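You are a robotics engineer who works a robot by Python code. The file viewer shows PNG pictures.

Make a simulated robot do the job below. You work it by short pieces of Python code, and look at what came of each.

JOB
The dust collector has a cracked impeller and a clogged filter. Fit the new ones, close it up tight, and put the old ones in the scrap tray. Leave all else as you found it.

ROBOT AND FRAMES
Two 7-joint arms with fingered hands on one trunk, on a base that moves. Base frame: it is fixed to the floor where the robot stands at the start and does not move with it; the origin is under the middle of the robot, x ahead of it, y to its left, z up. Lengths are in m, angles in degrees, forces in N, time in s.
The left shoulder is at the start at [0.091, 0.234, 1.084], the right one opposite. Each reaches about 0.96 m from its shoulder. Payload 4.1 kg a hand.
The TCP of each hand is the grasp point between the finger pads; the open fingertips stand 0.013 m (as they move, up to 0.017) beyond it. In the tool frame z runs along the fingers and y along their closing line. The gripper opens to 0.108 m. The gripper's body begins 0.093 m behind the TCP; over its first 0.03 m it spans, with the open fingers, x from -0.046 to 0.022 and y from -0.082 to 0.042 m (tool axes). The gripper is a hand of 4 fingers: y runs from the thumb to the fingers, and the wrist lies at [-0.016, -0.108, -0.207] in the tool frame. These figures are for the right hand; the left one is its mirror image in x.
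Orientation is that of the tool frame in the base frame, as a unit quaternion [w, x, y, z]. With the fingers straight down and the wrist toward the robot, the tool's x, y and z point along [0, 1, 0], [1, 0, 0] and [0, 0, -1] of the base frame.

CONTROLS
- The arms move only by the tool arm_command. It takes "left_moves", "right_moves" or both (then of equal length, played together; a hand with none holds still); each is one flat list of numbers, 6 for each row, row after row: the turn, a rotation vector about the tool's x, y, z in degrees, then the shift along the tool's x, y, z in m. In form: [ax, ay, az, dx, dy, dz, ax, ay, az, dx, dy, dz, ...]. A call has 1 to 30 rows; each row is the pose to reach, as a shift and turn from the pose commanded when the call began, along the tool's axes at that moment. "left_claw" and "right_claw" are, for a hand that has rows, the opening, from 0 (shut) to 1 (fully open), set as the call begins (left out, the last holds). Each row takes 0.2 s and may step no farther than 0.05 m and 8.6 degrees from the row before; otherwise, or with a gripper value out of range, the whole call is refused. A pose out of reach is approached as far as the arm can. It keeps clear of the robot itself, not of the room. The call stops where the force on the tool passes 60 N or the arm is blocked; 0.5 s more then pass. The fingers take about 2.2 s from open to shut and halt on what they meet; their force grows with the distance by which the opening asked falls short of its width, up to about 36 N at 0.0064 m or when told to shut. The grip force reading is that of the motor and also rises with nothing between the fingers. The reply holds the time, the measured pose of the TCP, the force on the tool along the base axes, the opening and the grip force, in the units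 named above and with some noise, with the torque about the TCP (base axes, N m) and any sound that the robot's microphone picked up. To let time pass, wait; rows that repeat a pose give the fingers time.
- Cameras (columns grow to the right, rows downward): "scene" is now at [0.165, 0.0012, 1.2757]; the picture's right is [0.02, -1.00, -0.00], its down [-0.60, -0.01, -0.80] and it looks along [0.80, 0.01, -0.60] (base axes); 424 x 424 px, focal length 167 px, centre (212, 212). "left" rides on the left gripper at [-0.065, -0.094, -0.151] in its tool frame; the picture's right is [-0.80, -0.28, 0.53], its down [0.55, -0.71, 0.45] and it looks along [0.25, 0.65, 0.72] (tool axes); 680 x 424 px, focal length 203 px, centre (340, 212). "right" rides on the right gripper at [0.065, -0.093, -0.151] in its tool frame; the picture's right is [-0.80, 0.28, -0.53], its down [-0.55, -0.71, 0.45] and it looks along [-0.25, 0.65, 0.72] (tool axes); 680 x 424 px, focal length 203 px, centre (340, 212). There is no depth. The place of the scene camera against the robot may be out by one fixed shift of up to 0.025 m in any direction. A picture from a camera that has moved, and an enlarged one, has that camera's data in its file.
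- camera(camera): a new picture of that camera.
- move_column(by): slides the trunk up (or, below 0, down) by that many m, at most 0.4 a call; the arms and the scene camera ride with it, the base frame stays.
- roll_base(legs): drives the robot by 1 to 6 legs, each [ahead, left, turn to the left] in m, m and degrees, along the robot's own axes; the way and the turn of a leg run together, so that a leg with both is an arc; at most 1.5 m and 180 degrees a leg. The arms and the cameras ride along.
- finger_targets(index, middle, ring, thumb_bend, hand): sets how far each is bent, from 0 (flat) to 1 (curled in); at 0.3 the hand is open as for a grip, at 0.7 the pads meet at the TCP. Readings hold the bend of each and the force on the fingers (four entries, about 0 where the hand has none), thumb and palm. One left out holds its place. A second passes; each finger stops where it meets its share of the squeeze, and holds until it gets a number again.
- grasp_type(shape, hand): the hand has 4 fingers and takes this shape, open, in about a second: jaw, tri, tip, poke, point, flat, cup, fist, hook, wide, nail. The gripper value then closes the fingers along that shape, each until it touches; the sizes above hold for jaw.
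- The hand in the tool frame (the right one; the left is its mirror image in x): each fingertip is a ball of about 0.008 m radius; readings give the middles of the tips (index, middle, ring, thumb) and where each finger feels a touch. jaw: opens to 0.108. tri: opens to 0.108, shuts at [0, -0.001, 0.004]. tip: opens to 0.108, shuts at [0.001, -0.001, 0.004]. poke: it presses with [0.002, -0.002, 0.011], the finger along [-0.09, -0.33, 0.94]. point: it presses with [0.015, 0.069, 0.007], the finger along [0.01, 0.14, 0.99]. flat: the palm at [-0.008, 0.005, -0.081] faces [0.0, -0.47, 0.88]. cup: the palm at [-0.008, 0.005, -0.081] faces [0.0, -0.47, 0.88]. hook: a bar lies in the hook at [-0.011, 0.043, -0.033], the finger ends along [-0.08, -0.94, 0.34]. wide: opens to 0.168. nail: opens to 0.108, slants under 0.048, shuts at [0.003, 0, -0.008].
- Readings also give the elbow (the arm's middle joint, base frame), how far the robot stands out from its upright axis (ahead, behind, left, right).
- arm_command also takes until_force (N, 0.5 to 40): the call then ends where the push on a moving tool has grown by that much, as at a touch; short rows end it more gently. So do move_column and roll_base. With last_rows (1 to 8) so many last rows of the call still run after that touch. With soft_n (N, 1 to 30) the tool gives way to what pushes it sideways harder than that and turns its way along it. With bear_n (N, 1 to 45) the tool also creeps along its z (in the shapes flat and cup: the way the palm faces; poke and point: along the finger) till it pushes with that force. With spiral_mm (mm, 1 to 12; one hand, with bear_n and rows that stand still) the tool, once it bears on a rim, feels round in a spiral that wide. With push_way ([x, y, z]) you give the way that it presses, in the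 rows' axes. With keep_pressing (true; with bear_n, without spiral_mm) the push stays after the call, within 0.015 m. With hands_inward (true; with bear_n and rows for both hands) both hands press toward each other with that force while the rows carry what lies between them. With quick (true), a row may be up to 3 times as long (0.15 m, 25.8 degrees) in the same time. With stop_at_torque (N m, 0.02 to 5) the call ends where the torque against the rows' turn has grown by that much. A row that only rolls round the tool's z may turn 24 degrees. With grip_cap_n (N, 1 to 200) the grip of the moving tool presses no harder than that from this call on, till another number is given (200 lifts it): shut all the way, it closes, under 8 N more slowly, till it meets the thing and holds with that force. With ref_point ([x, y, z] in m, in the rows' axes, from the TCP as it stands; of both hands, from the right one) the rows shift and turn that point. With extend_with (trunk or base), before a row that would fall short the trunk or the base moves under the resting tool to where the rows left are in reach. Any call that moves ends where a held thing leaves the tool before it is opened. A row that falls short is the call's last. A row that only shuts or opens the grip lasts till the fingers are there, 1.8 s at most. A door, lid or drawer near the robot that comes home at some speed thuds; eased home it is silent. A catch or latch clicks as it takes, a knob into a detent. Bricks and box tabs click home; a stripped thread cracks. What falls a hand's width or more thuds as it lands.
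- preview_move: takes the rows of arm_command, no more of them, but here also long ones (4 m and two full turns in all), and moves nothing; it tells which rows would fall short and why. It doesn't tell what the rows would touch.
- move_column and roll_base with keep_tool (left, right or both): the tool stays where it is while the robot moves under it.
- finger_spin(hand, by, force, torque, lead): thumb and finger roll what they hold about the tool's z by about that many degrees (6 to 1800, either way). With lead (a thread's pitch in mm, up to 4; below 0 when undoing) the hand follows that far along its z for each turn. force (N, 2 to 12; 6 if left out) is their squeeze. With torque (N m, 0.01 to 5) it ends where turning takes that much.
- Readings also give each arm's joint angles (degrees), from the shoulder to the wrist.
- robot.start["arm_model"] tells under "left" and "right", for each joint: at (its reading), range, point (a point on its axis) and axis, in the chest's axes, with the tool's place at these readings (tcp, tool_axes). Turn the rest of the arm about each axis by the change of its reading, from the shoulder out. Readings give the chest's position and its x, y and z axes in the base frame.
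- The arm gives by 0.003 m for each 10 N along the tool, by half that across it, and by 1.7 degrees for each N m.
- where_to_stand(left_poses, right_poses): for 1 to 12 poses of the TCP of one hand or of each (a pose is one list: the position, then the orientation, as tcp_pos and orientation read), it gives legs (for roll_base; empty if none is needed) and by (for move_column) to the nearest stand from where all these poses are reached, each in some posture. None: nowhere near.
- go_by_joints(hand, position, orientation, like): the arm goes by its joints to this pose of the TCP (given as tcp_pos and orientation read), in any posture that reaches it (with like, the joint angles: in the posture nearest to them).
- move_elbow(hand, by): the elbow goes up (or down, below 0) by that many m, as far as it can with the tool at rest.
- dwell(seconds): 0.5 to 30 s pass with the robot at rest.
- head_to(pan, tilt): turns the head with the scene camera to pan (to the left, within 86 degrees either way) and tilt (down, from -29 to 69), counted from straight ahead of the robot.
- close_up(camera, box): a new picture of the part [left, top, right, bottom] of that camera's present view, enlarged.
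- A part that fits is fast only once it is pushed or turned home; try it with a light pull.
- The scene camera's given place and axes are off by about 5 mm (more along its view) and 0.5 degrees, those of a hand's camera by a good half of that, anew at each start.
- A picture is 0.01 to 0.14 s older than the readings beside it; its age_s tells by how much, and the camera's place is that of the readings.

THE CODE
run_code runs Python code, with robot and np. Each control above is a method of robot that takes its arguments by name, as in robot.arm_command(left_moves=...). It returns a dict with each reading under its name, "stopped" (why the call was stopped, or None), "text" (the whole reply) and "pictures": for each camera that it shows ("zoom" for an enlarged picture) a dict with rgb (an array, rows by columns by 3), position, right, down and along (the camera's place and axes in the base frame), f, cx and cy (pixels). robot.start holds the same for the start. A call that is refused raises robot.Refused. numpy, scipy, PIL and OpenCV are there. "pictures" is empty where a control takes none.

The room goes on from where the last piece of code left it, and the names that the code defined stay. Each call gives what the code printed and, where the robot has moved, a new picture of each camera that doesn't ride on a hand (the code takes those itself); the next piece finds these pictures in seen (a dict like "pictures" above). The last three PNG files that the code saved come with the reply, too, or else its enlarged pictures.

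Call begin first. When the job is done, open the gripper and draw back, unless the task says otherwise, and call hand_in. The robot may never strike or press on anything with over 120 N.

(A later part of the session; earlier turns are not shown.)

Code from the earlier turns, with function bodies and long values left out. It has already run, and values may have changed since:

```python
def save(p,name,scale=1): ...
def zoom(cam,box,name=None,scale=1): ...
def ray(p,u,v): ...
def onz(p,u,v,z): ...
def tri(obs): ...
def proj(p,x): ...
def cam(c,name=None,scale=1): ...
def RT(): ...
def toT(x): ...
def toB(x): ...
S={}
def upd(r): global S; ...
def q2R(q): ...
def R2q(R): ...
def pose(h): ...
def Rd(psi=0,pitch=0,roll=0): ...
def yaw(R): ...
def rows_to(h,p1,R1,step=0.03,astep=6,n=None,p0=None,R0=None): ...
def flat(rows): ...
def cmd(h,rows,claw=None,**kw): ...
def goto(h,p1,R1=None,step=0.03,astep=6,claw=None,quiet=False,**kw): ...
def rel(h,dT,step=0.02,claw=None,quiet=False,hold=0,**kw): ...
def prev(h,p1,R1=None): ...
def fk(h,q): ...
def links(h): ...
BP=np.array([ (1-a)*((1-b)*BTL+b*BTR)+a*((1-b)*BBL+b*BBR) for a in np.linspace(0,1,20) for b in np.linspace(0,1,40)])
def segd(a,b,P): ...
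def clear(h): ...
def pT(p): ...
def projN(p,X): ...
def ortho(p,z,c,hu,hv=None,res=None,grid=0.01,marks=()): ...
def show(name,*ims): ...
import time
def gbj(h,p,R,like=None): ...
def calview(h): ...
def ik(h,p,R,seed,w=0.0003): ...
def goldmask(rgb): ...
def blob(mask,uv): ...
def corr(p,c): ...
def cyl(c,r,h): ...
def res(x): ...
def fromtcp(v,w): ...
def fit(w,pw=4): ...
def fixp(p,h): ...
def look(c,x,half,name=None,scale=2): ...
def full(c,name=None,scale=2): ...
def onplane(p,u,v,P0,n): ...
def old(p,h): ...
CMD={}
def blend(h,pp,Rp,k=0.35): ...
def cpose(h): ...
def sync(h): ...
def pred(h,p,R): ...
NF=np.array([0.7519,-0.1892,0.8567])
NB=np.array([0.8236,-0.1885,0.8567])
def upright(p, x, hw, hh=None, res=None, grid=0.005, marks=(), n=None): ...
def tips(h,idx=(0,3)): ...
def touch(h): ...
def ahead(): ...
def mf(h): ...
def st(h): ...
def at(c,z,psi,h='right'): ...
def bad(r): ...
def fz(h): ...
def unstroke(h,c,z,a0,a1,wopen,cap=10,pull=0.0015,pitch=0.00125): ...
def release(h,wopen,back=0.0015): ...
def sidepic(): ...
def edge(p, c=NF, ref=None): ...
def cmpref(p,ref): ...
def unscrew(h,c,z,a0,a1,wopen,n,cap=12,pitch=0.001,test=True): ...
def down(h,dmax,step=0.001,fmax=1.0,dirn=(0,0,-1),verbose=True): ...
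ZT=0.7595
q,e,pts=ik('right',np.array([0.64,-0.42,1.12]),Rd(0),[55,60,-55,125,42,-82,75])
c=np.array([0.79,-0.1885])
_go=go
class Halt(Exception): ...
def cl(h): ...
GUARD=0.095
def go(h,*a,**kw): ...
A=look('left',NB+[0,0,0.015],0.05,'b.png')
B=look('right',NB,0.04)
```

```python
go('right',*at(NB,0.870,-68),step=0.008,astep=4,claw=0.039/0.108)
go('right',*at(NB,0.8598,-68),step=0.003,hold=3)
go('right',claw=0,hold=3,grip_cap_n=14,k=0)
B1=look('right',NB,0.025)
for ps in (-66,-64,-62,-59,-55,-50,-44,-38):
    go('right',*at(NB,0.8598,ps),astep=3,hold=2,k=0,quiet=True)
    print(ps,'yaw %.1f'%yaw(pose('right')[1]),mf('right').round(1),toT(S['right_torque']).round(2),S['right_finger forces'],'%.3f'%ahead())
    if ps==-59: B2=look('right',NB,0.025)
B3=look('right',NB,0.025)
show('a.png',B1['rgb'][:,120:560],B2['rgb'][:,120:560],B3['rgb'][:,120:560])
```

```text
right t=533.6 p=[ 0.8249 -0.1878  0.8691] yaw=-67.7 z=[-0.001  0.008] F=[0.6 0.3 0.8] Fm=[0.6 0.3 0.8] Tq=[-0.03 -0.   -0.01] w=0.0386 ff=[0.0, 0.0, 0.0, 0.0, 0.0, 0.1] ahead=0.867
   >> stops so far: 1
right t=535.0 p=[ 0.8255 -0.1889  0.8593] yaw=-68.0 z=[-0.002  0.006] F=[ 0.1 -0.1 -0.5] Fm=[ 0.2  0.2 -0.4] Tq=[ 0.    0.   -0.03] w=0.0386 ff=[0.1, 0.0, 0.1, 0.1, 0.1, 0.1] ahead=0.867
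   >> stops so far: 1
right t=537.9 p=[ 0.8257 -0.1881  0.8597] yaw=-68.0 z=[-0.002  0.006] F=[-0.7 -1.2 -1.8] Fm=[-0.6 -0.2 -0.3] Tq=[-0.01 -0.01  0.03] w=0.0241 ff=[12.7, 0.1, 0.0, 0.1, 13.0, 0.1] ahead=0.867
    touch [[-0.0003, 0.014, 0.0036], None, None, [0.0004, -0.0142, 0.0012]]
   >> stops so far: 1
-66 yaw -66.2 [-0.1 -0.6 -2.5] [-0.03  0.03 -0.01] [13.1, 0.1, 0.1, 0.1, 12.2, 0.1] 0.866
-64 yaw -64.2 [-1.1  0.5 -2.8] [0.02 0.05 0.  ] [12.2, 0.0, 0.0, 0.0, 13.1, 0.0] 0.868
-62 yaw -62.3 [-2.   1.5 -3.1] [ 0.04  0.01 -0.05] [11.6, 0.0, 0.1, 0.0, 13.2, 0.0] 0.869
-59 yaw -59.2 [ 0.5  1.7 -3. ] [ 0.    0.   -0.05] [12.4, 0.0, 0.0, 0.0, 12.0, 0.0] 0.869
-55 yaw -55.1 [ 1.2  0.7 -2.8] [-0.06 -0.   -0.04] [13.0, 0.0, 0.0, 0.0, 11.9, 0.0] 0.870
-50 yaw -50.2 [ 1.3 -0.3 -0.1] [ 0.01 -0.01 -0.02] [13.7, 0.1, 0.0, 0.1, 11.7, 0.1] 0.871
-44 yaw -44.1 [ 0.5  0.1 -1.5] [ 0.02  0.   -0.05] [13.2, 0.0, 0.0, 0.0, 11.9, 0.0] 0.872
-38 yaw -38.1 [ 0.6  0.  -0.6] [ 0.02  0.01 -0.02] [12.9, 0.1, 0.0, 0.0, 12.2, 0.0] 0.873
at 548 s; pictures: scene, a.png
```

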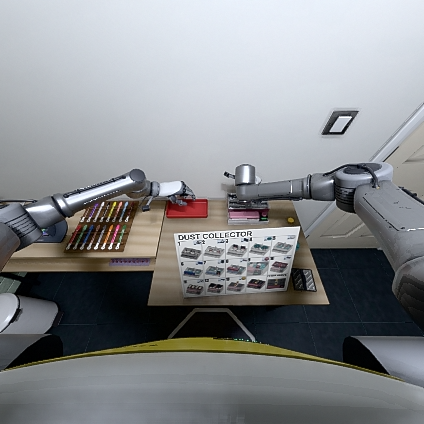

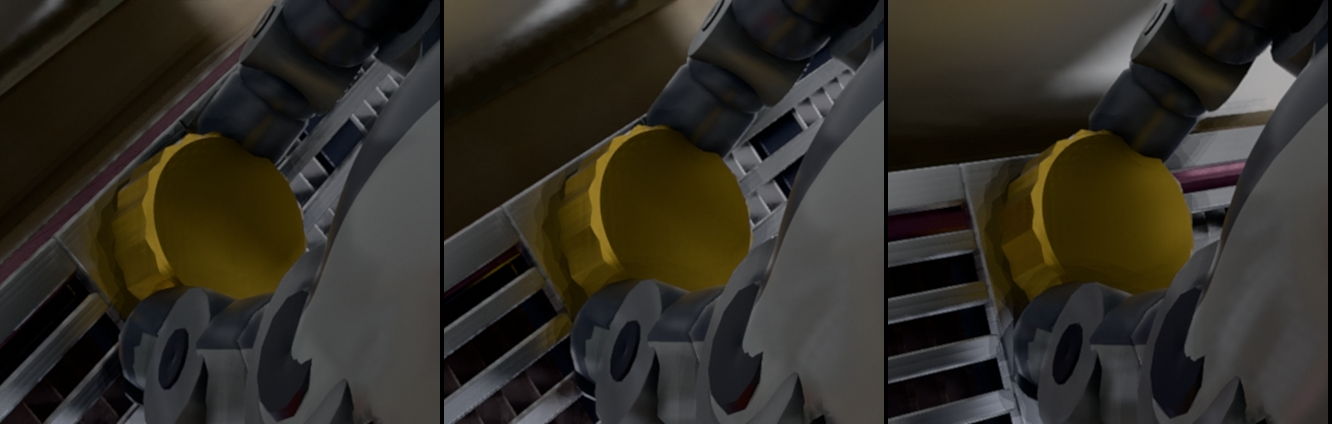

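```python
t0=time.time()
release('right',0.039,0); turnsB=30
res_,z,dn=unscrew('right',NB,0.8599,-72,-34,0.039,16,test=False); turnsB+=dn; print(res_,z,turnsB,time.time()-t0); clear('right')
A=look('left',NB+[0,0,0.005],0.04)
show('a.png',upright(A,NB+[0,0,0.005],0.04,0.03,marks=[NB]))
```

```text
z 0.8600 F [-0.5  0.1 -0. ] [-1.3 -1.2  0.1] [] tq -0.01 w 0.0229 ([0.0017, 0.0139, 0.0042], [-0.0002, -0.0152, 0.0013]) ahead 0.873
z 0.8601 F [ 0.1 -0.9  0.2] [ 2.  -0.5  0.2] [] tq -0.02 w 0.0234 ([-0.0016, 0.0144, 0.0036], [0.0, -0.0149, 0.0022]) ahead 0.873
z 0.8602 F [-0.5 -0.1 -0.2] [-1.5 -0.8 -0.1] [] tq -0.04 w 0.0227 ([0.0, 0.0131, 0.0032], [-0.0003, -0.0154, 0.0021]) ahead 0.873
z 0.8603 F [ 0.  -0.5  0.4] [-1.2 -1.   0.2] [] tq 0.00 w 0.0215 ([0.0, 0.013, 0.0026], [-0.0005, -0.015, 0.0026]) ahead 0.874
z 0.8604 F [-0.1 -1.4  0.4] [ 1.5 -1.   0.2] [] tq -0.03 w 0.0224 ([0.0013, 0.0133, 0.0041], [-0.0008, -0.0139, 0.0015]) ahead 0.873
z 0.8605 F [-0.2 -0.6 -0.2] [ 1.4 -2.1  0.1] [] tq -0.05 w 0.0227 ([0.0004, 0.014, 0.004], [-0.0003, -0.014, 0.0027]) ahead 0.873
z 0.8606 F [-0.2 -1.3  0.3] [-0.  -1.3  0.2] [] tq 0.00 w 0.0213 ([-0.0006, 0.0128, 0.0046], [0.0007, -0.0141, 0.0019]) ahead 0.874
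z 0.8607 F [-0.4 -0.7 -0.3] [ 1.  -1.8  0.4] [] tq -0.01 w 0.0225 ([0.0004, 0.0129, 0.0034], [-0.0002, -0.0144, 0.0009]) ahead 0.873
z 0.8609 F [ 0.2 -0.8  0.2] [ 2.3 -0.6 -0.3] [] tq 0.00 w 0.0213 ([-0.0003, 0.0142, 0.0038], [-0.0019, -0.0139, 0.0015]) ahead 0.873
z 0.8610 F [-0.  -1.  -0.1] [ 1.7 -1.7 -0.4] [] tq -0.01 w 0.0199 ([0.0004, 0.0141, 0.0034], [-0.0013, -0.0137, 0.0021]) ahead 0.873
z 0.8611 F [-0.3 -1.   0.1] [ 0.2 -4.1  0.8] [] tq -0.06 w 0.0226 ([0.0009, 0.0141, 0.0036], [-0.0013, -0.0143, 0.0033]) ahead 0.872
z 0.8612 F [ 0.3 -0.9  0. ] [ 0.7 -2.9  0.2] [] tq -0.04 w 0.0235 ([-0.001, 0.0138, 0.0045], [0.0003, -0.0154, 0.002]) ahead 0.873
z 0.8613 F [-0.1 -1.   0.2] [-0.4 -2.9 -1.6] [] tq -0.03 w 0.0223 ([-0.0006, 0.0134, 0.0033], [-0.0002, -0.0132, 0.0013]) ahead 0.873
z 0.8614 F [ 0.  -0.4  0.3] [ 2.3 -1.2  0.2] [] tq 0.01 w 0.0223 ([0.0008, 0.0143, 0.003], [0.0002, -0.0137, 0.001]) ahead 0.872
z 0.8615 F [-0.2 -0.2  0.3] [-0.1 -1.4 -0.1] [] tq -0.04 w 0.0253 ([0.0009, 0.0145, 0.0032], [-0.0008, -0.0145, 0.0023]) ahead 0.873
z 0.8616 F [-0.5 -0.1  0. ] [-2.5 -1.1 -0.1] [] tq -0.01 w 0.0246 ([0.0007, 0.0139, 0.0035], [-0.0023, -0.0139, 0.0033]) ahead 0.873
more 0.8615888888888893 638 288.0647888183594
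right q [62.1, 35.4, -93.4, 80.9, 33.0, -70.1, 115.4] elb [ 0.52 -0.37  1.21] wr [ 0.72 -0.14  1.07] board d: upper 0.20 fore 0.15 hand 0.21
at 680 s; pictures: scene, a.png
```

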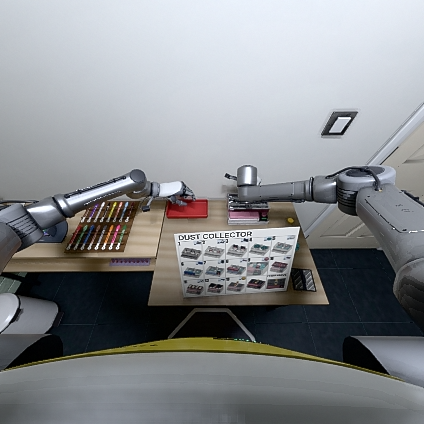

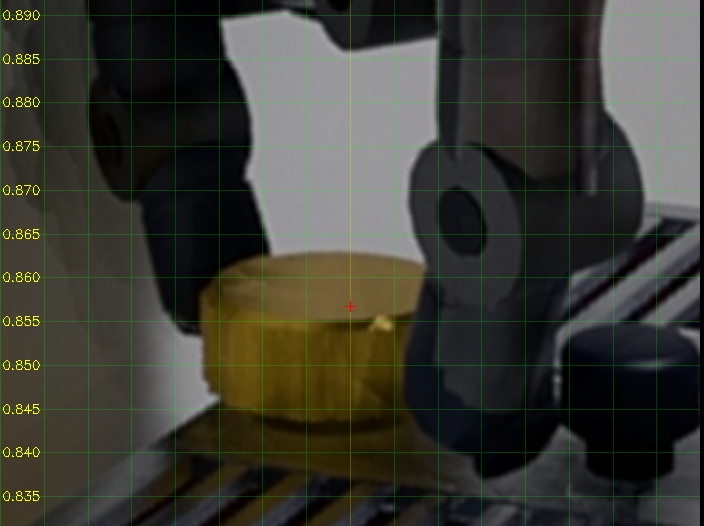

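```python
res_,z,dn=unscrew('right',NB,z-0.0004,-73,-33,0.039,16,test=False); turnsB+=dn; print(res_,z,turnsB); clear('right')
A=look('left',NB+[0,0,0.005],0.04)
show('a.png',upright(A,NB+[0,0,0.005],0.04,0.03,marks=[NB]))
```

```text
z 0.8613 F [ 0.2 -0.4  0. ] [ 1.5 -1.2  0.3] [] tq -0.01 w 0.0229 ([-0.0004, 0.0141, 0.0034], [0.0001, -0.0147, 0.002]) ahead 0.873
z 0.8614 F [ 0.3 -0.7 -0. ] [-0.9 -3.1 -0.1] [] tq -0.02 w 0.0207 ([0.0005, 0.0126, 0.0038], [-0.0006, -0.0149, 0.001]) ahead 0.873
z 0.8615 F [ 0.5 -1.  -0. ] [ 2.3  0.5 -0.2] [] tq -0.02 w 0.0223 ([0.0006, 0.0131, 0.0035], [-0.0011, -0.0143, 0.0016]) ahead 0.873
z 0.8616 F [ 0.2 -0.9  0.1] [-0.7 -1.7 -0.2] [] tq -0.02 w 0.0228 ([-0.0003, 0.0125, 0.0023], [-0.0011, -0.0152, 0.0014]) ahead 0.873
z 0.8617 F [-0.4 -0.8  0.1] [-1.9 -1.7 -2. ] [] tq -0.03 w 0.0223 ([0.0011, 0.0142, 0.0031], [-0.0006, -0.0146, 0.0025]) ahead 0.873
z 0.8619 F [ 0.2 -0.4  0.1] [2.7 1.2 0. ] [] tq 0.00 w 0.0239 ([0.0015, 0.0132, 0.0032], [-0.0017, -0.0137, 0.0024]) ahead 0.873
z 0.8620 F [-0.6 -0.2  0. ] [ 0.  -1.4  0.2] [] tq -0.01 w 0.0237 ([0.0004, 0.0147, 0.0041], [-0.0023, -0.0135, 0.0034]) ahead 0.873
z 0.8621 F [-0.4 -0.   0. ] [-0.2  0.8  0. ] [] tq -0.03 w 0.0258 ([-0.0013, 0.0142, 0.0033], [-0.0005, -0.0148, 0.0016]) ahead 0.874
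z 0.8622 F [-0.3 -0.  -0.4] [-0.7  1.3 -5. ] [] tq -0.05 w 0.0249 ([-0.0005, 0.0124, 0.0029], [0.0002, -0.0146, 0.0023]) ahead 0.874
z 0.8623 F [-0.1  0.5 -0. ] [2.  1.2 0.2] [] tq -0.05 w 0.0239 ([0.0004, 0.0142, 0.0029], [-0.0001, -0.0138, 0.0028]) ahead 0.873
z 0.8624 F [-0.4 -0.4  0.1] [-1.3 -0.4  0. ] [] tq -0.04 w 0.0257 ([0.001, 0.0138, 0.0039], [-0.0018, -0.0151, 0.0029]) ahead 0.874
z 0.8625 F [-0.2  0.  -0.1] [ 0.1  0.2 -0.2] [] tq 0.00 w 0.0259 ([0.0006, 0.0134, 0.004], [-0.0004, -0.0146, 0.003]) ahead 0.874
z 0.8626 F [-0.3  0.2 -0. ] [ 1.2  1.6 -0.2] [] tq -0.03 w 0.0241 ([-0.0004, 0.0152, 0.0041], [-0.0003, -0.0139, 0.0018]) ahead 0.873
z 0.8627 F [-0.4  0.3 -0.3] [ 0.6  0.3 -2.3] [] tq -0.01 w 0.025 ([-0.0004, 0.0133, 0.0023], [0.0004, -0.0136, 0.0008]) ahead 0.873
z 0.8629 F [ 0.1  0.3 -0.3] [ 0.2  2.7 -1.8] [] tq -0.05 w 0.0238 ([0.0012, 0.0137, 0.0021], [-0.0014, -0.0152, 0.0009]) ahead 0.874
z 0.8630 F [ 0.1 -0.3  0.2] [-0.1 -1.2  0.2] [] tq -0.02 w 0.0222 ([0.0006, 0.0127, 0.0043], [-0.0005, -0.0142, 0.0023]) ahead 0.873
more 0.8629666666666663 1278
right q [61.7, 35.9, -92.6, 81.4, 32.3, -69.6, 114.2] elb [ 0.52 -0.38  1.21] wr [ 0.72 -0.14  1.07] board d: upper 0.20 fore 0.15 hand 0.21
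at 809 s; pictures: scene, a.png
```

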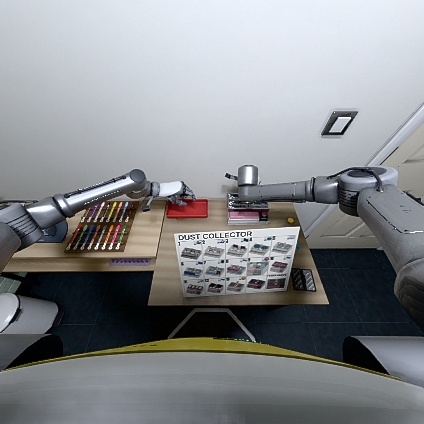

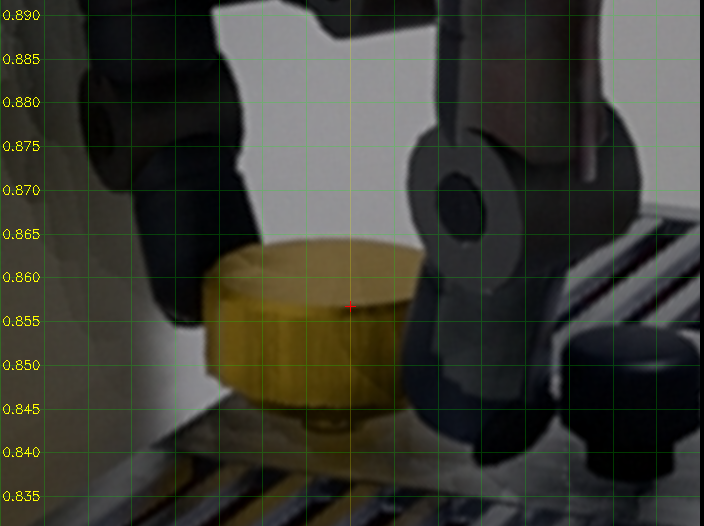

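```python
res_,z,dn=unscrew('right',NB,z-0.0003,-73,-33,0.039,13,test=True); turnsB+=dn; print(res_,z,turnsB); clear('right')
A=look('left',NB+[0,0,0.005],0.04)
show('a.png',upright(A,NB+[0,0,0.005],0.04,0.03,marks=[NB]))
```

```text
z 0.8628 F [ 0.  -0.8  0.2] [ 1.3 -1.3  0.4] [-1.7] tq -0.02 w 0.0213 ([0.0007, 0.0139, 0.0036], [-0.001, -0.015, 0.0026]) ahead 0.874
z 0.8629 F [-0.1 -0.1  0. ] [ 1.5 -0.1  0.3] [-3.5] tq 0.00 w 0.0232 ([0.0011, 0.0135, 0.0033], [-0.0017, -0.0154, 0.0027]) ahead 0.873
z 0.8630 F [-0.3  0.   0.1] [-1.  -0.3  0.2] [-3.3] tq -0.05 w 0.0254 ([0.0023, 0.0138, 0.0028], [-0.0027, -0.0143, 0.003]) ahead 0.874
z 0.8631 F [-0.5  0.4  0.2] [-2.7  0.7  0. ] [-3.4] tq -0.03 w 0.0244 ([0.0011, 0.0136, 0.0032], [-0.0016, -0.0138, 0.0023]) ahead 0.874
z 0.8632 F [-0.5 -0.  -0.1] [-1.6  0.7 -0. ] [-3.7] tq 0.01 w 0.0239 ([-0.0006, 0.0143, 0.0041], [0.0002, -0.0152, 0.0029]) ahead 0.874
z 0.8633 F [-0.1 -0.5  0.2] [-0.7 -0.8 -0. ] [-3.9] tq -0.05 w 0.0223 ([0.0006, 0.0143, 0.0033], [-0.0011, -0.0142, 0.0015]) ahead 0.873
right t=879.5 p=[ 0.8243 -0.1908  0.8687] yaw=-33.2 z=[-0.002 -0.001] F=[ 0.5  0.1 -0.8] Fm=[-0.  -0.2 -0.3] Tq=[ 0.01 -0.   -0.01] w=0.0207 ff=[11.2, 0.1, 0.0, 0.0, 11.3, 0.1] ahead=0.873
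    touch [[0.0019, 0.0134, 0.0034], None, None, [-0.0002, -0.0145, 0.0026]]
   >> stops so far: 1
[-0.9, -0.6, -0.9, -0.3]
free 0.8634444444444438 1558
right q [62.2, 36.2, -92.6, 82.1, 33.0, -70.3, 114.3] elb [ 0.52 -0.38  1.22] wr [ 0.72 -0.14  1.08] board d: upper 0.21 fore 0.15 hand 0.21
at 880 s; pictures: scene, a.png
```

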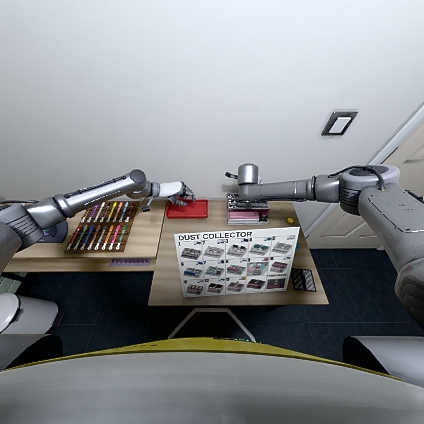

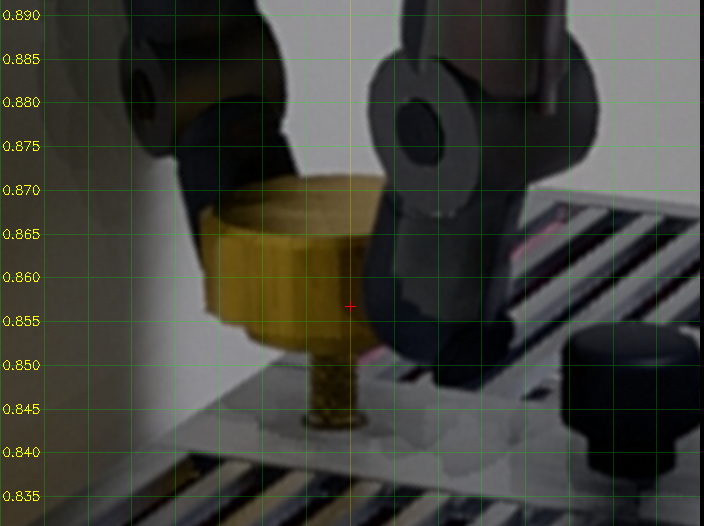

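```python
go('right',d=[0,0,0.012],step=0.003,hold=1,k=0)
go('right',*at([0.79,-0.20],0.92,-30),step=0.01,astep=5)
A=look('left',[0.79,-0.189,0.86],0.05,'b.png');B=look('right',NB,0.05,'c.png'); STUDB_pics=(A,B)
P2=np.array([0.672,-0.385])
for ps in (30,45,60): pred('right',*at(P2,0.774,ps))
```

```text
right t=880.6 p=[ 0.8248 -0.1885  0.8806] yaw=-33.2 z=[0. 0.] F=[ 0.6 -0.4 -0.8] Fm=[ 0.6 -0.4 -0.8] Tq=[-0.02 -0.03  0.03] w=0.0207 ff=[11.3, 0.0, 0.0, 0.2, 11.3, 0.1] ahead=0.874
    touch [[0.0011, 0.0127, 0.0039], None, None, [-0.0009, -0.0139, 0.0014]]
   >> stops so far: 1
right t=882.2 p=[ 0.7912 -0.1992  0.9198] yaw=-30.2 z=[ 0.006 -0.004] F=[0.4 0.7 0. ] Fm=[0.4 0.7 0. ] Tq=[0.01 0.01 0.02] w=0.0207 ff=[11.3, 0.1, 0.0, 0.0, 11.2, 0.0] ahead=0.839
    touch [[0.0014, 0.0124, 0.0033], None, None, [0.0002, -0.0145, 0.0016]]
   >> stops so far: 1
pred right [ 38.  64. -90.  82.   4.  -3.  72.] err 0.0000 elb [ 0.36 -0.55  1.21] wr [ 0.59 -0.45  0.98] board d: upper 0.35 fore 0.17 hand 0.17
pred right [ 44.  63. -99.  76.   7.  10.  62.] err 0.0000 elb [ 0.38 -0.54  1.22] wr [ 0.61 -0.47  0.98] board d: upper 0.34 fore 0.19 hand 0.20
pred right [  50.   60. -108.   69.    5.   24.   56.] err 0.0000 elb [ 0.41 -0.52  1.23] wr [ 0.63 -0.49  0.98] board d: upper 0.33 fore 0.21 hand 0.22
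at 882 s; pictures: scene, b.png, c.png
```

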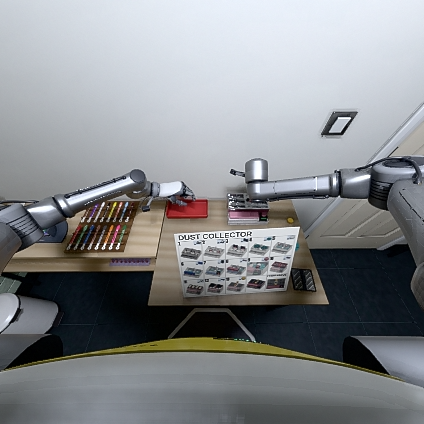

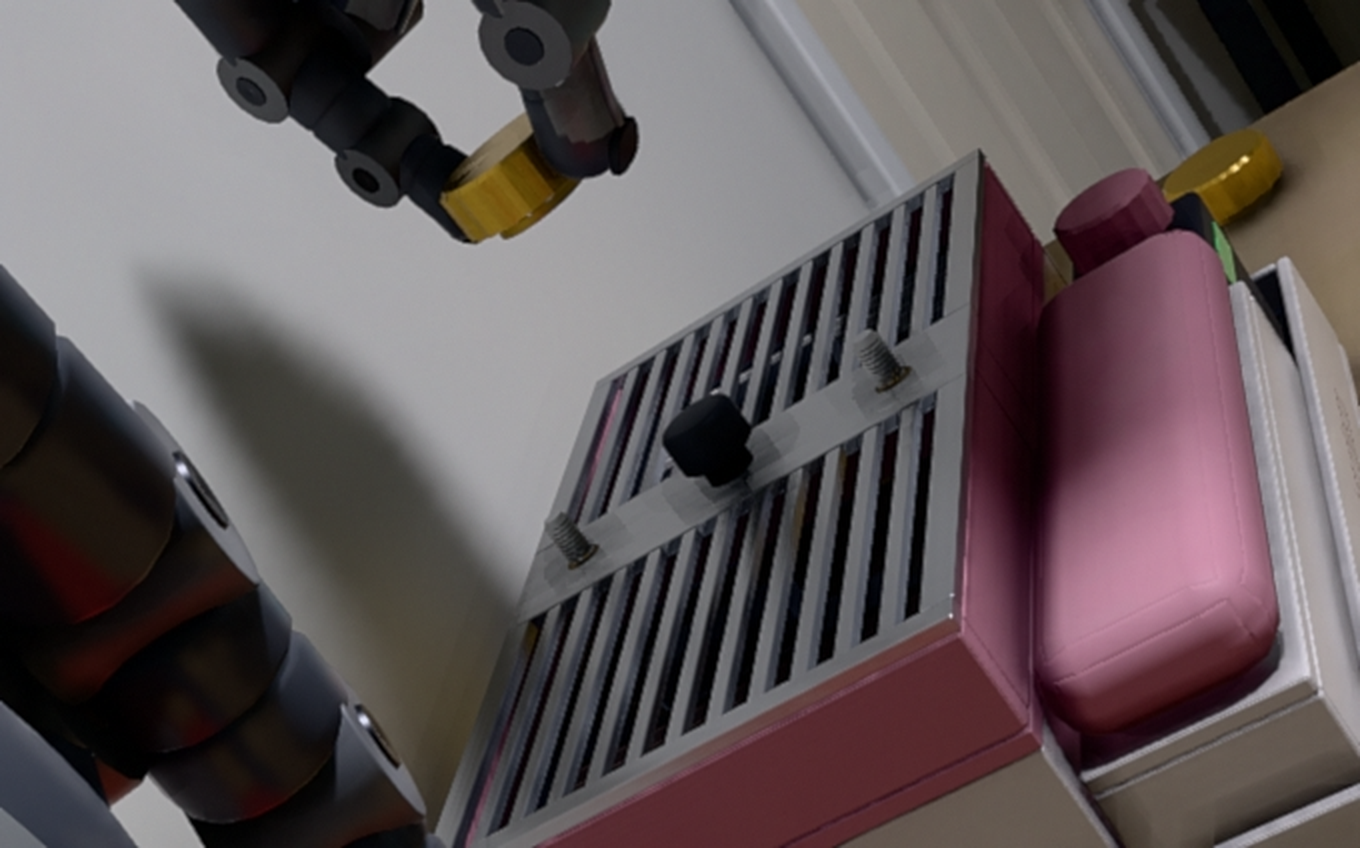

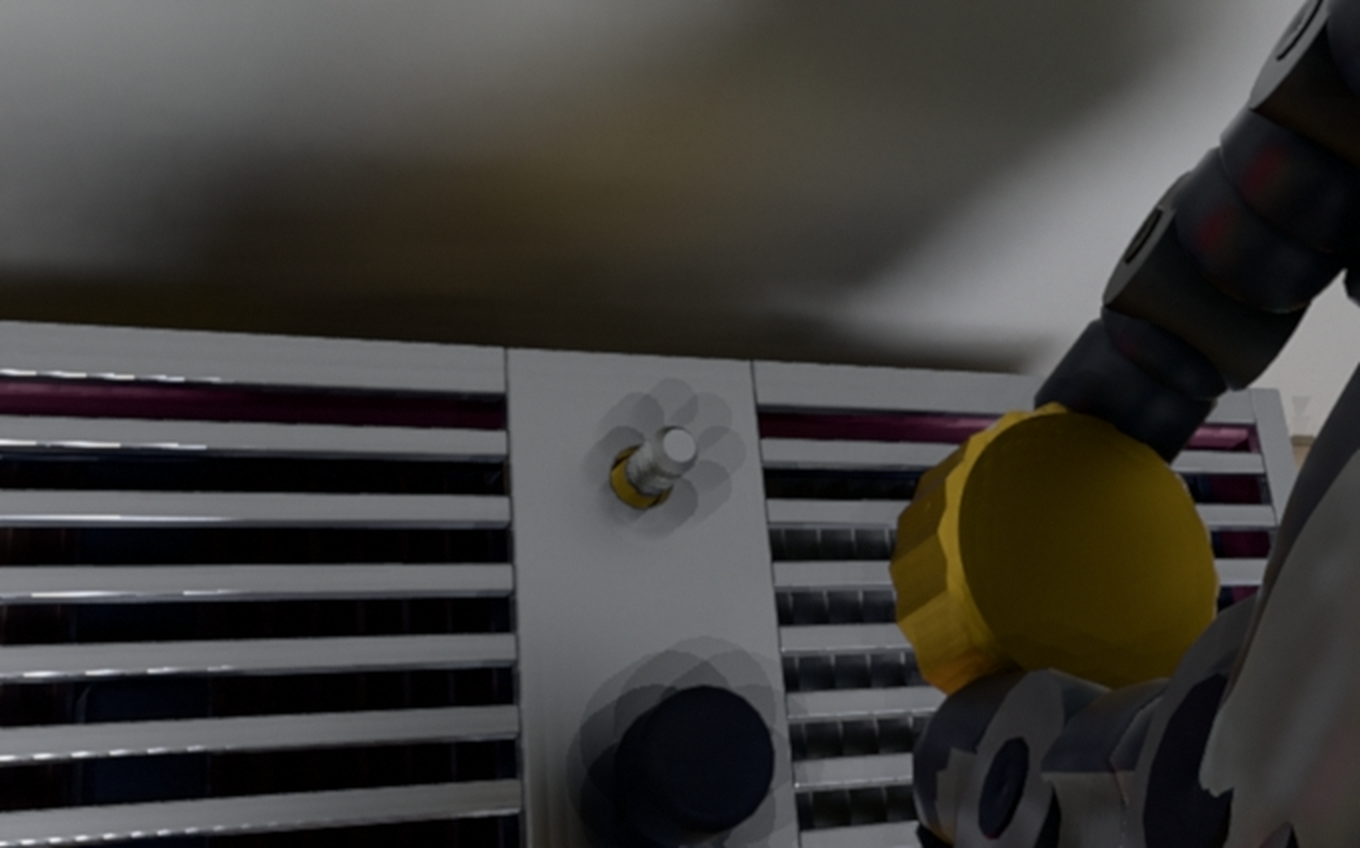

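```python
P2=np.array([0.695,-0.362]); pred('right',*at(P2,0.774,8))
go('right',*at([0.74,-0.33],0.92,0),step=0.02,quiet=True); clear('right')
go('right',*at(P2,0.85,8),step=0.02,quiet=True); clear('right')
go('right',*at(P2,0.779,8),step=0.012); clear('right')
down('right',0.012,0.001,1.0)
B=look('right',np.r_[P2,0.77],0.04,'c.png')
```

```text
pred right [ 40.  60. -92.  85.  -1. -24.  96.] err 0.0000 elb [ 0.38 -0.53  1.2 ] wr [ 0.59 -0.39  0.98] board d: upper 0.33 fore 0.12 hand 0.12
right q [58.7, 68.5, -96.6, 105.9, 20.6, -41.0, 92.5] elb [ 0.41 -0.54  1.3 ] wr [ 0.63 -0.35  1.13] board d: upper 0.38 fore 0.15 hand 0.14
right q [47.6, 68.9, -94.9, 99.3, 7.4, -28.9, 92.2] elb [ 0.37 -0.56  1.27] wr [ 0.59 -0.39  1.06] board d: upper 0.38 fore 0.12 hand 0.12
right t=888.1 p=[ 0.6949 -0.3604  0.7779] yaw=7.8 z=[-0.003  0.   ] F=[-0.4  0.  -1.1] Fm=[-0.4  0.  -1.1] Tq=[ 0.03  0.02 -0.02] w=0.0206 ff=[10.9, 0.0, 0.1, 0.0, 10.9, 0.0] ahead=0.777
    touch [[0.001, 0.0135, 0.0046], None, None, [0.0003, -0.0142, 0.0026]]
   >> stops so far: 1
right q [39.7, 61.3, -90.5, 87.5, 0.7, -24.8, 94.0] elb [ 0.37 -0.54  1.2 ] wr [ 0.59 -0.39  0.99] board d: upper 0.33 fore 0.12 hand 0.12
down [(0.7768, 0.1), (0.777, 0.0), (0.7768, 0.4), (0.775, 0.1), (0.7747, 0.2), (0.7737, 0.8), (0.7742, 2.6)] cmd [ 0.6952 -0.3608  0.7716] hit True
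right t=894.1 p=[ 0.6963 -0.3606  0.7742] yaw=7.8 z=[-0.001  0.001] F=[ 0.5 -0.2  2. ] Fm=[ 0.7 -0.3  1.9] Tq=[ 0.   -0.06 -0.01] w=0.0214 ff=[13.9, 0.0, 0.0, 0.1, 11.3, 0.1] ahead=0.777
    touch [[0.0013, 0.0146, 0.0063], None, None, [-0.0009, -0.0141, 0.0021]]
   >> stops so far: 1
at 894 s; pictures: scene, c.png
```

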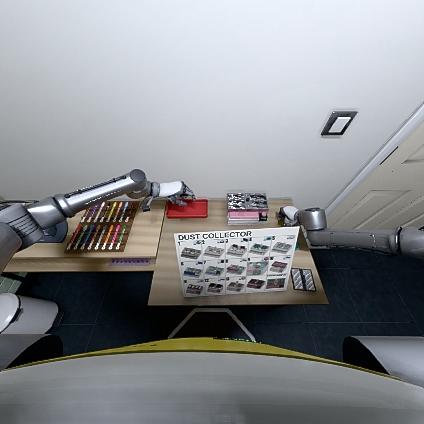

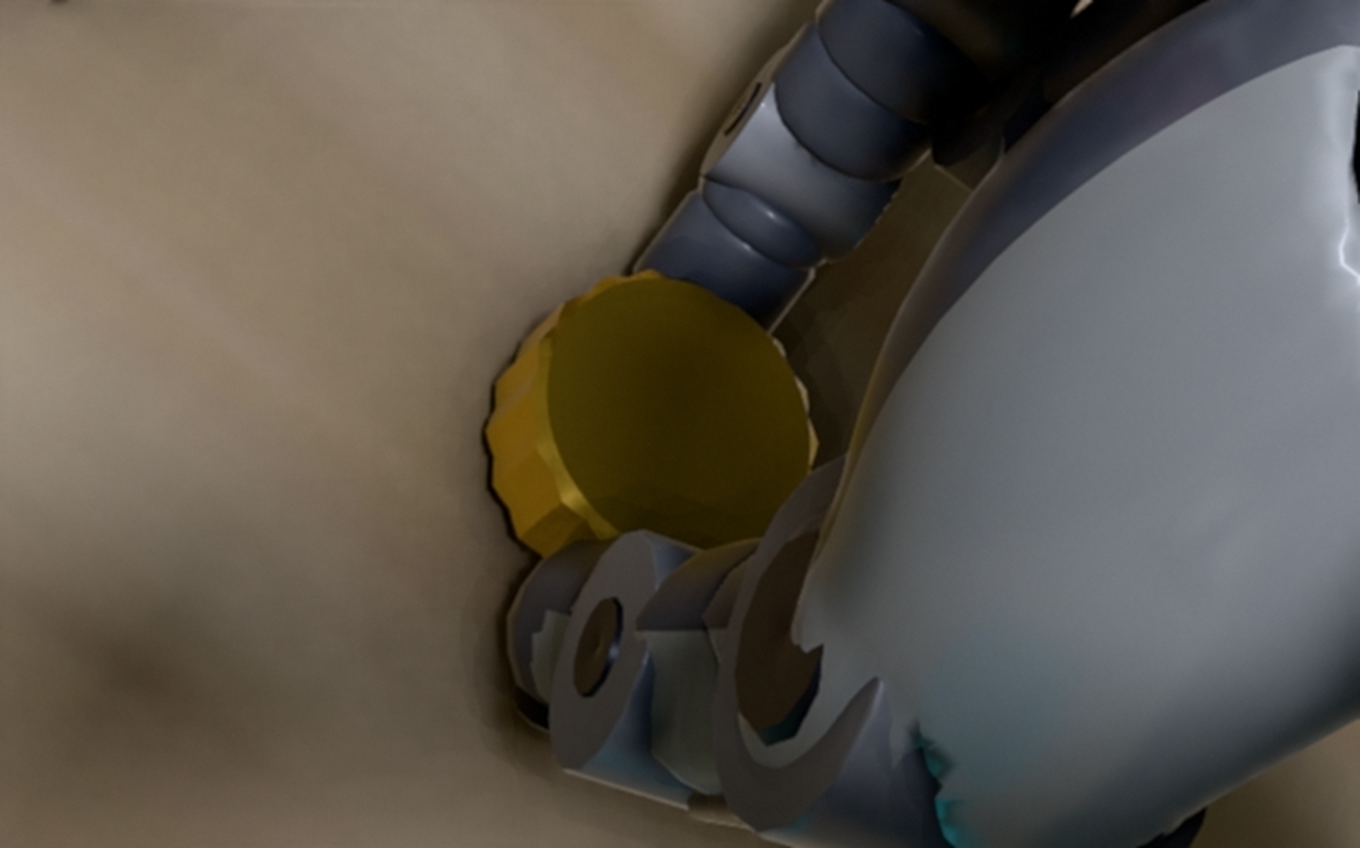

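```python
go('right',d=[0,0,0.0015],claw=0.04/0.108,hold=3,k=0)
go('right',d=[0,0,0.05],step=0.012,quiet=True)
B=look('right',np.r_[P2,0.77],0.05)
show('c.png',ortho(B,ZT+0.0125,P2,0.035,grid=0.005,marks=[(P2[0],P2[1],0.0143)]))
go('right',[0.72,-0.35,0.92],Rd(5),quiet=True)
KG=np.array([0.7878,-0.1889,0.857])
go('right',*at(KG,0.90,0),claw=0.028/0.108,quiet=True); 
go('right',*at(KG,0.88,0),step=0.01,hold=2); clear('right')
A=look('left',KG+[0,0,0.01],0.05);B=look('right',KG,0.05)
show('a.png',upright(A,KG+[0,0,0.01],0.05,0.035,marks=tips('right')+[KG]),ortho(B,0.857,KG,0.05,grid=0.005,marks=[(KG[0],KG[1],0.008),NF[:2],NB[:2]]))
```

```text
right t=895.4 p=[ 0.6967 -0.3616  0.774 ] yaw=7.8 z=[-0.003  0.   ] F=[-0.2  0.6  0.2] Fm=[-0.1 -0.3 -0.5] Tq=[ 0.01  0.01 -0.01] w=0.0386 ff=[0.0, 0.1, 0.0, 0.1, 0.0, 0.0] ahead=0.777
   >> stops so far: 1
right t=901.5 p=[ 0.7893 -0.1865  0.8796] yaw=-0.0 z=[-0.    -0.003] F=[-0.4  0.1  0.8] Fm=[0.2 0.1 0.2] Tq=[0.02 0.04 0.  ] w=0.026 ff=[0.0, 0.1, 0.0, 0.0, 0.0, 0.0] ahead=0.839
   >> stops so far: 1
right q [62.0, 47.4, -97.1, 94.2, 23.3, -49.8, 95.8] elb [ 0.49 -0.44  1.25] wr [ 0.68 -0.2   1.09] board d: upper 0.27 fore 0.15 hand 0.17
at 902 s; pictures: scene, c.png, a.png
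```

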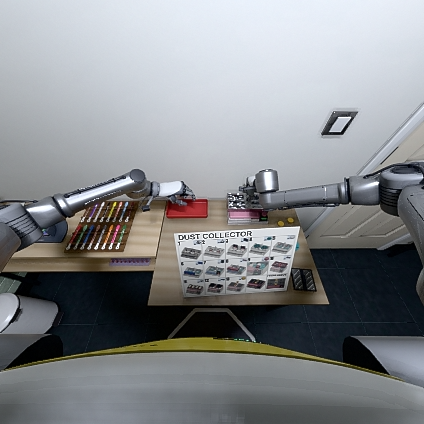

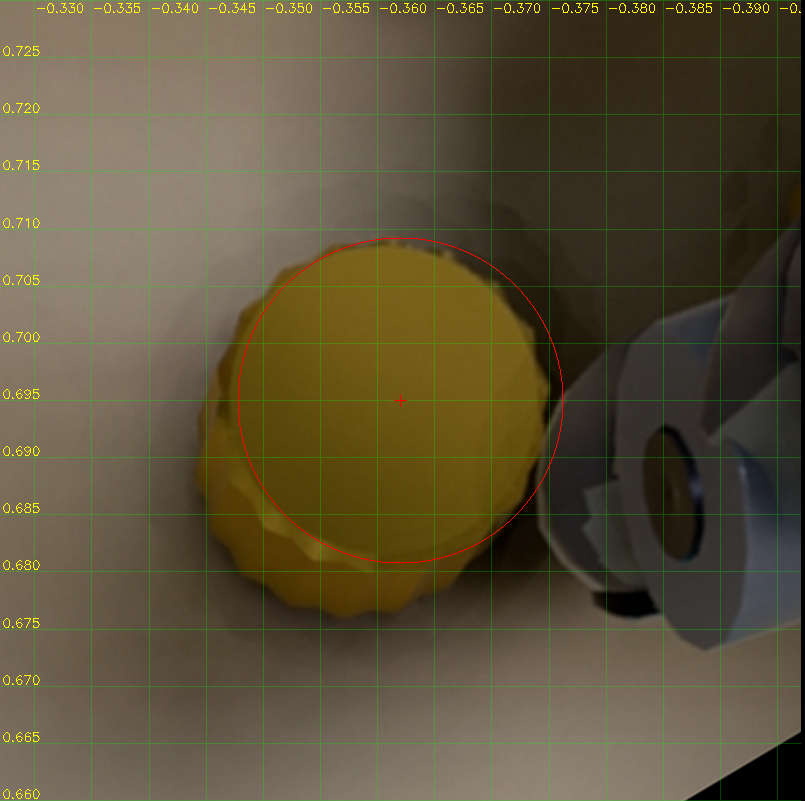

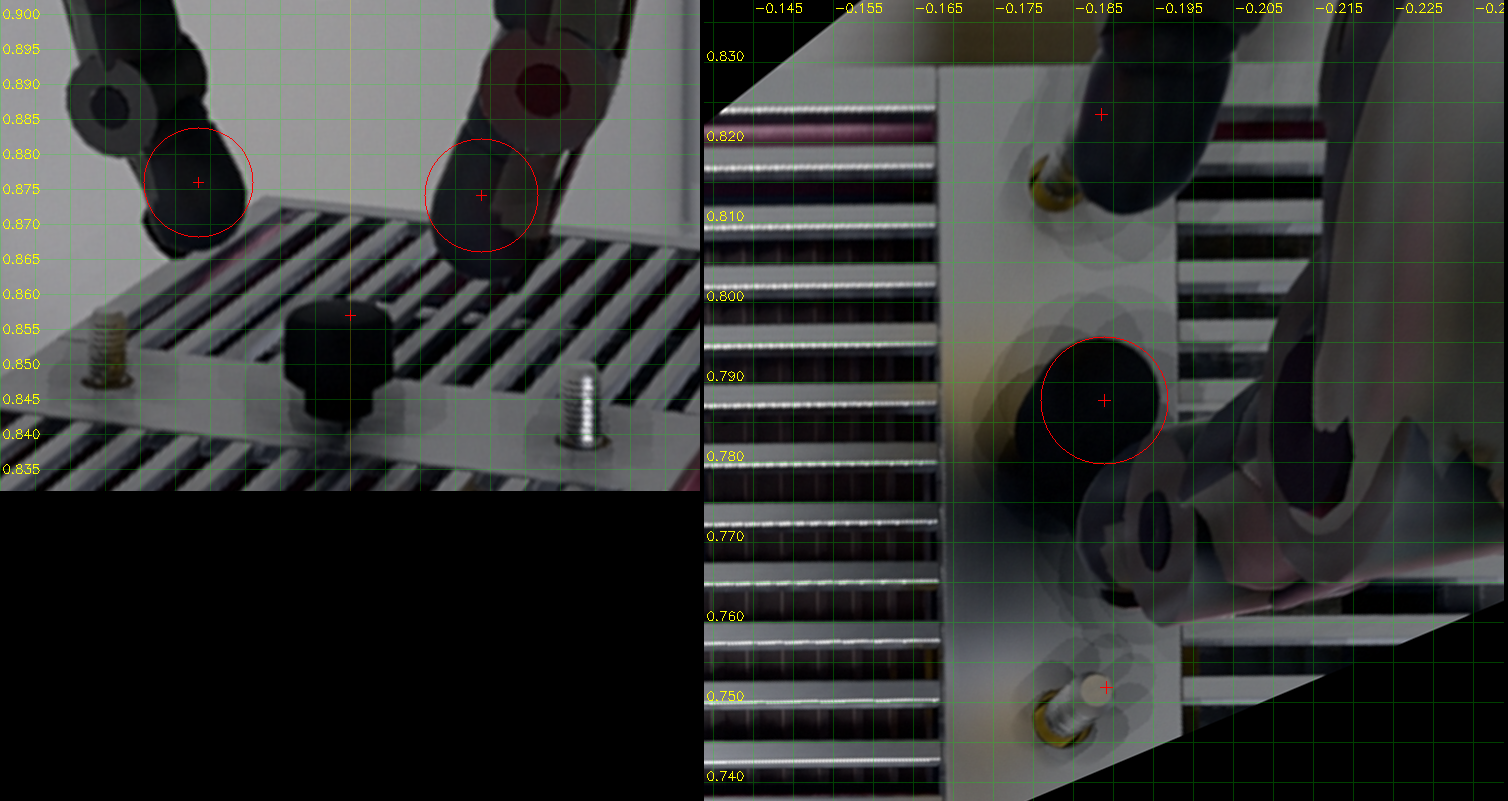

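```python
go('right',*at(KG,0.8597,0),step=0.005,hold=3)
go('right',claw=0,hold=3,grip_cap_n=14,k=0)
GR_grip=cpose('right')
for i in range(4):
    go('right',d=[0,0,0.002],hold=3,k=0,quiet=True); print(mf('right').round(1),S['right_finger forces'],touch('right'))
A=look('left',KG+[0,0,0.0],0.08,'a.png')
```

```text
right t=903.2 p=[ 0.7875 -0.189   0.8608] yaw=-0.0 z=[-0.    -0.003] F=[ 0.4  0.7 -0.1] Fm=[ 0.4  0.  -0.3] Tq=[ 0.02 -0.03  0.  ] w=0.026 ff=[0.1, 0.1, 0.0, 0.0, 0.0, 0.0] ahead=0.838
   >> stops so far: 1
right t=905.3 p=[ 0.788  -0.1894  0.8608] yaw=-0.1 z=[ 0.001 -0.002] F=[ 1.6 -1.   0. ] Fm=[ 0.9 -0.3  0.4] Tq=[-0.01 -0.02 -0.01] w=0.0102 ff=[7.4, 0.0, 0.1, 0.2, 5.1, 0.1] ahead=0.836
    touch [[0.0008, 0.0083, 0.0043], None, None, [0.0007, -0.0071, 0.0034]]
   >> stops so far: 1
[ 1.2 -0.3 -1.1] [6.4, 0.0, 0.1, 0.1, 5.4, 0.0] [[0.0013, 0.0086, 0.0047], None, None, [0.0007, -0.0076, 0.0027]]
[ 0.3 -0.  -0.9] [5.8, 0.0, 0.0, 0.0, 5.5, 0.0] [[0.0025, 0.0082, 0.0053], None, None, [0.0009, -0.0081, 0.0026]]
[ 0.1  0.1 -0.9] [5.9, 0.0, 0.0, 0.1, 5.8, 0.0] [[0.0017, 0.0082, 0.0053], None, None, [0.0013, -0.0077, 0.0028]]
[-0.1 -0.3 -0.9] [5.7, 0.1, 0.1, 0.0, 5.7, 0.0] [[0.0023, 0.008, 0.0046], None, None, [0.0004, -0.0077, 0.0026]]
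at 911 s; pictures: scene, a.png
```

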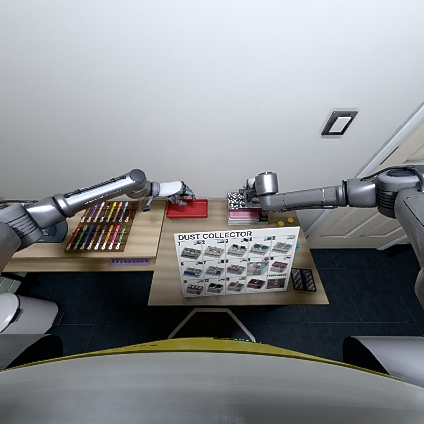

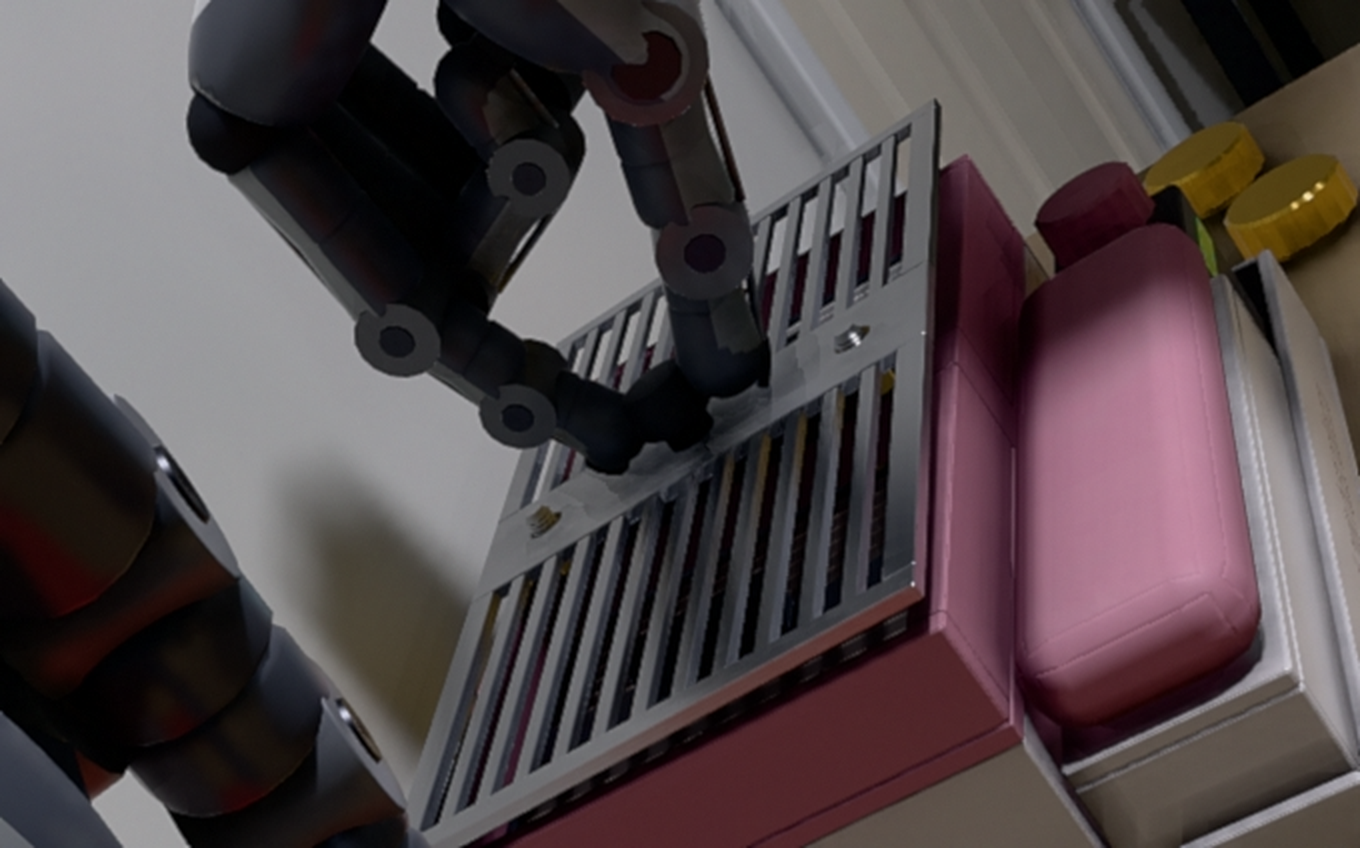

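```python
go('right',d=[0,0,0.008],step=0.002,hold=3,k=0)
go('right',d=[0,0,0.015],step=0.003,hold=3,k=0)
A=look('left',KG+[0,0,0.0],0.08,'a.png');B=look('right',KG+[0,0,0.02],0.10,'b.png')
```

```text
right t=912.4 p=[ 0.7865 -0.1899  0.8762] yaw=-0.0 z=[-0.    -0.003] F=[ 0.5 -0.2 -1. ] Fm=[ 0.1 -0.  -1.1] Tq=[-0.01 -0.02  0.  ] w=0.0121 ff=[5.7, 0.0, 0.0, 0.0, 5.8, 0.0] ahead=0.836
    touch [[0.0021, 0.0082, 0.0045], None, None, [0.001, -0.0077, 0.0031]]
   >> stops so far: 1
right t=914.5 p=[ 0.7859 -0.1873  0.8911] yaw=-0.1 z=[-0.    -0.003] F=[-0.9 -0.1 -1.4] Fm=[-0.  -0.3 -0.7] Tq=[-0.02  0.03  0.  ] w=0.012 ff=[12.3, 0.1, 0.0, 0.0, 12.2, 0.0] ahead=0.836
    touch [[0.0032, 0.0075, 0.0042], None, None, [0.0023, -0.0067, 0.0026]]
   >> stops so far: 1
at 915 s; pictures: scene, a.png, b.png
```

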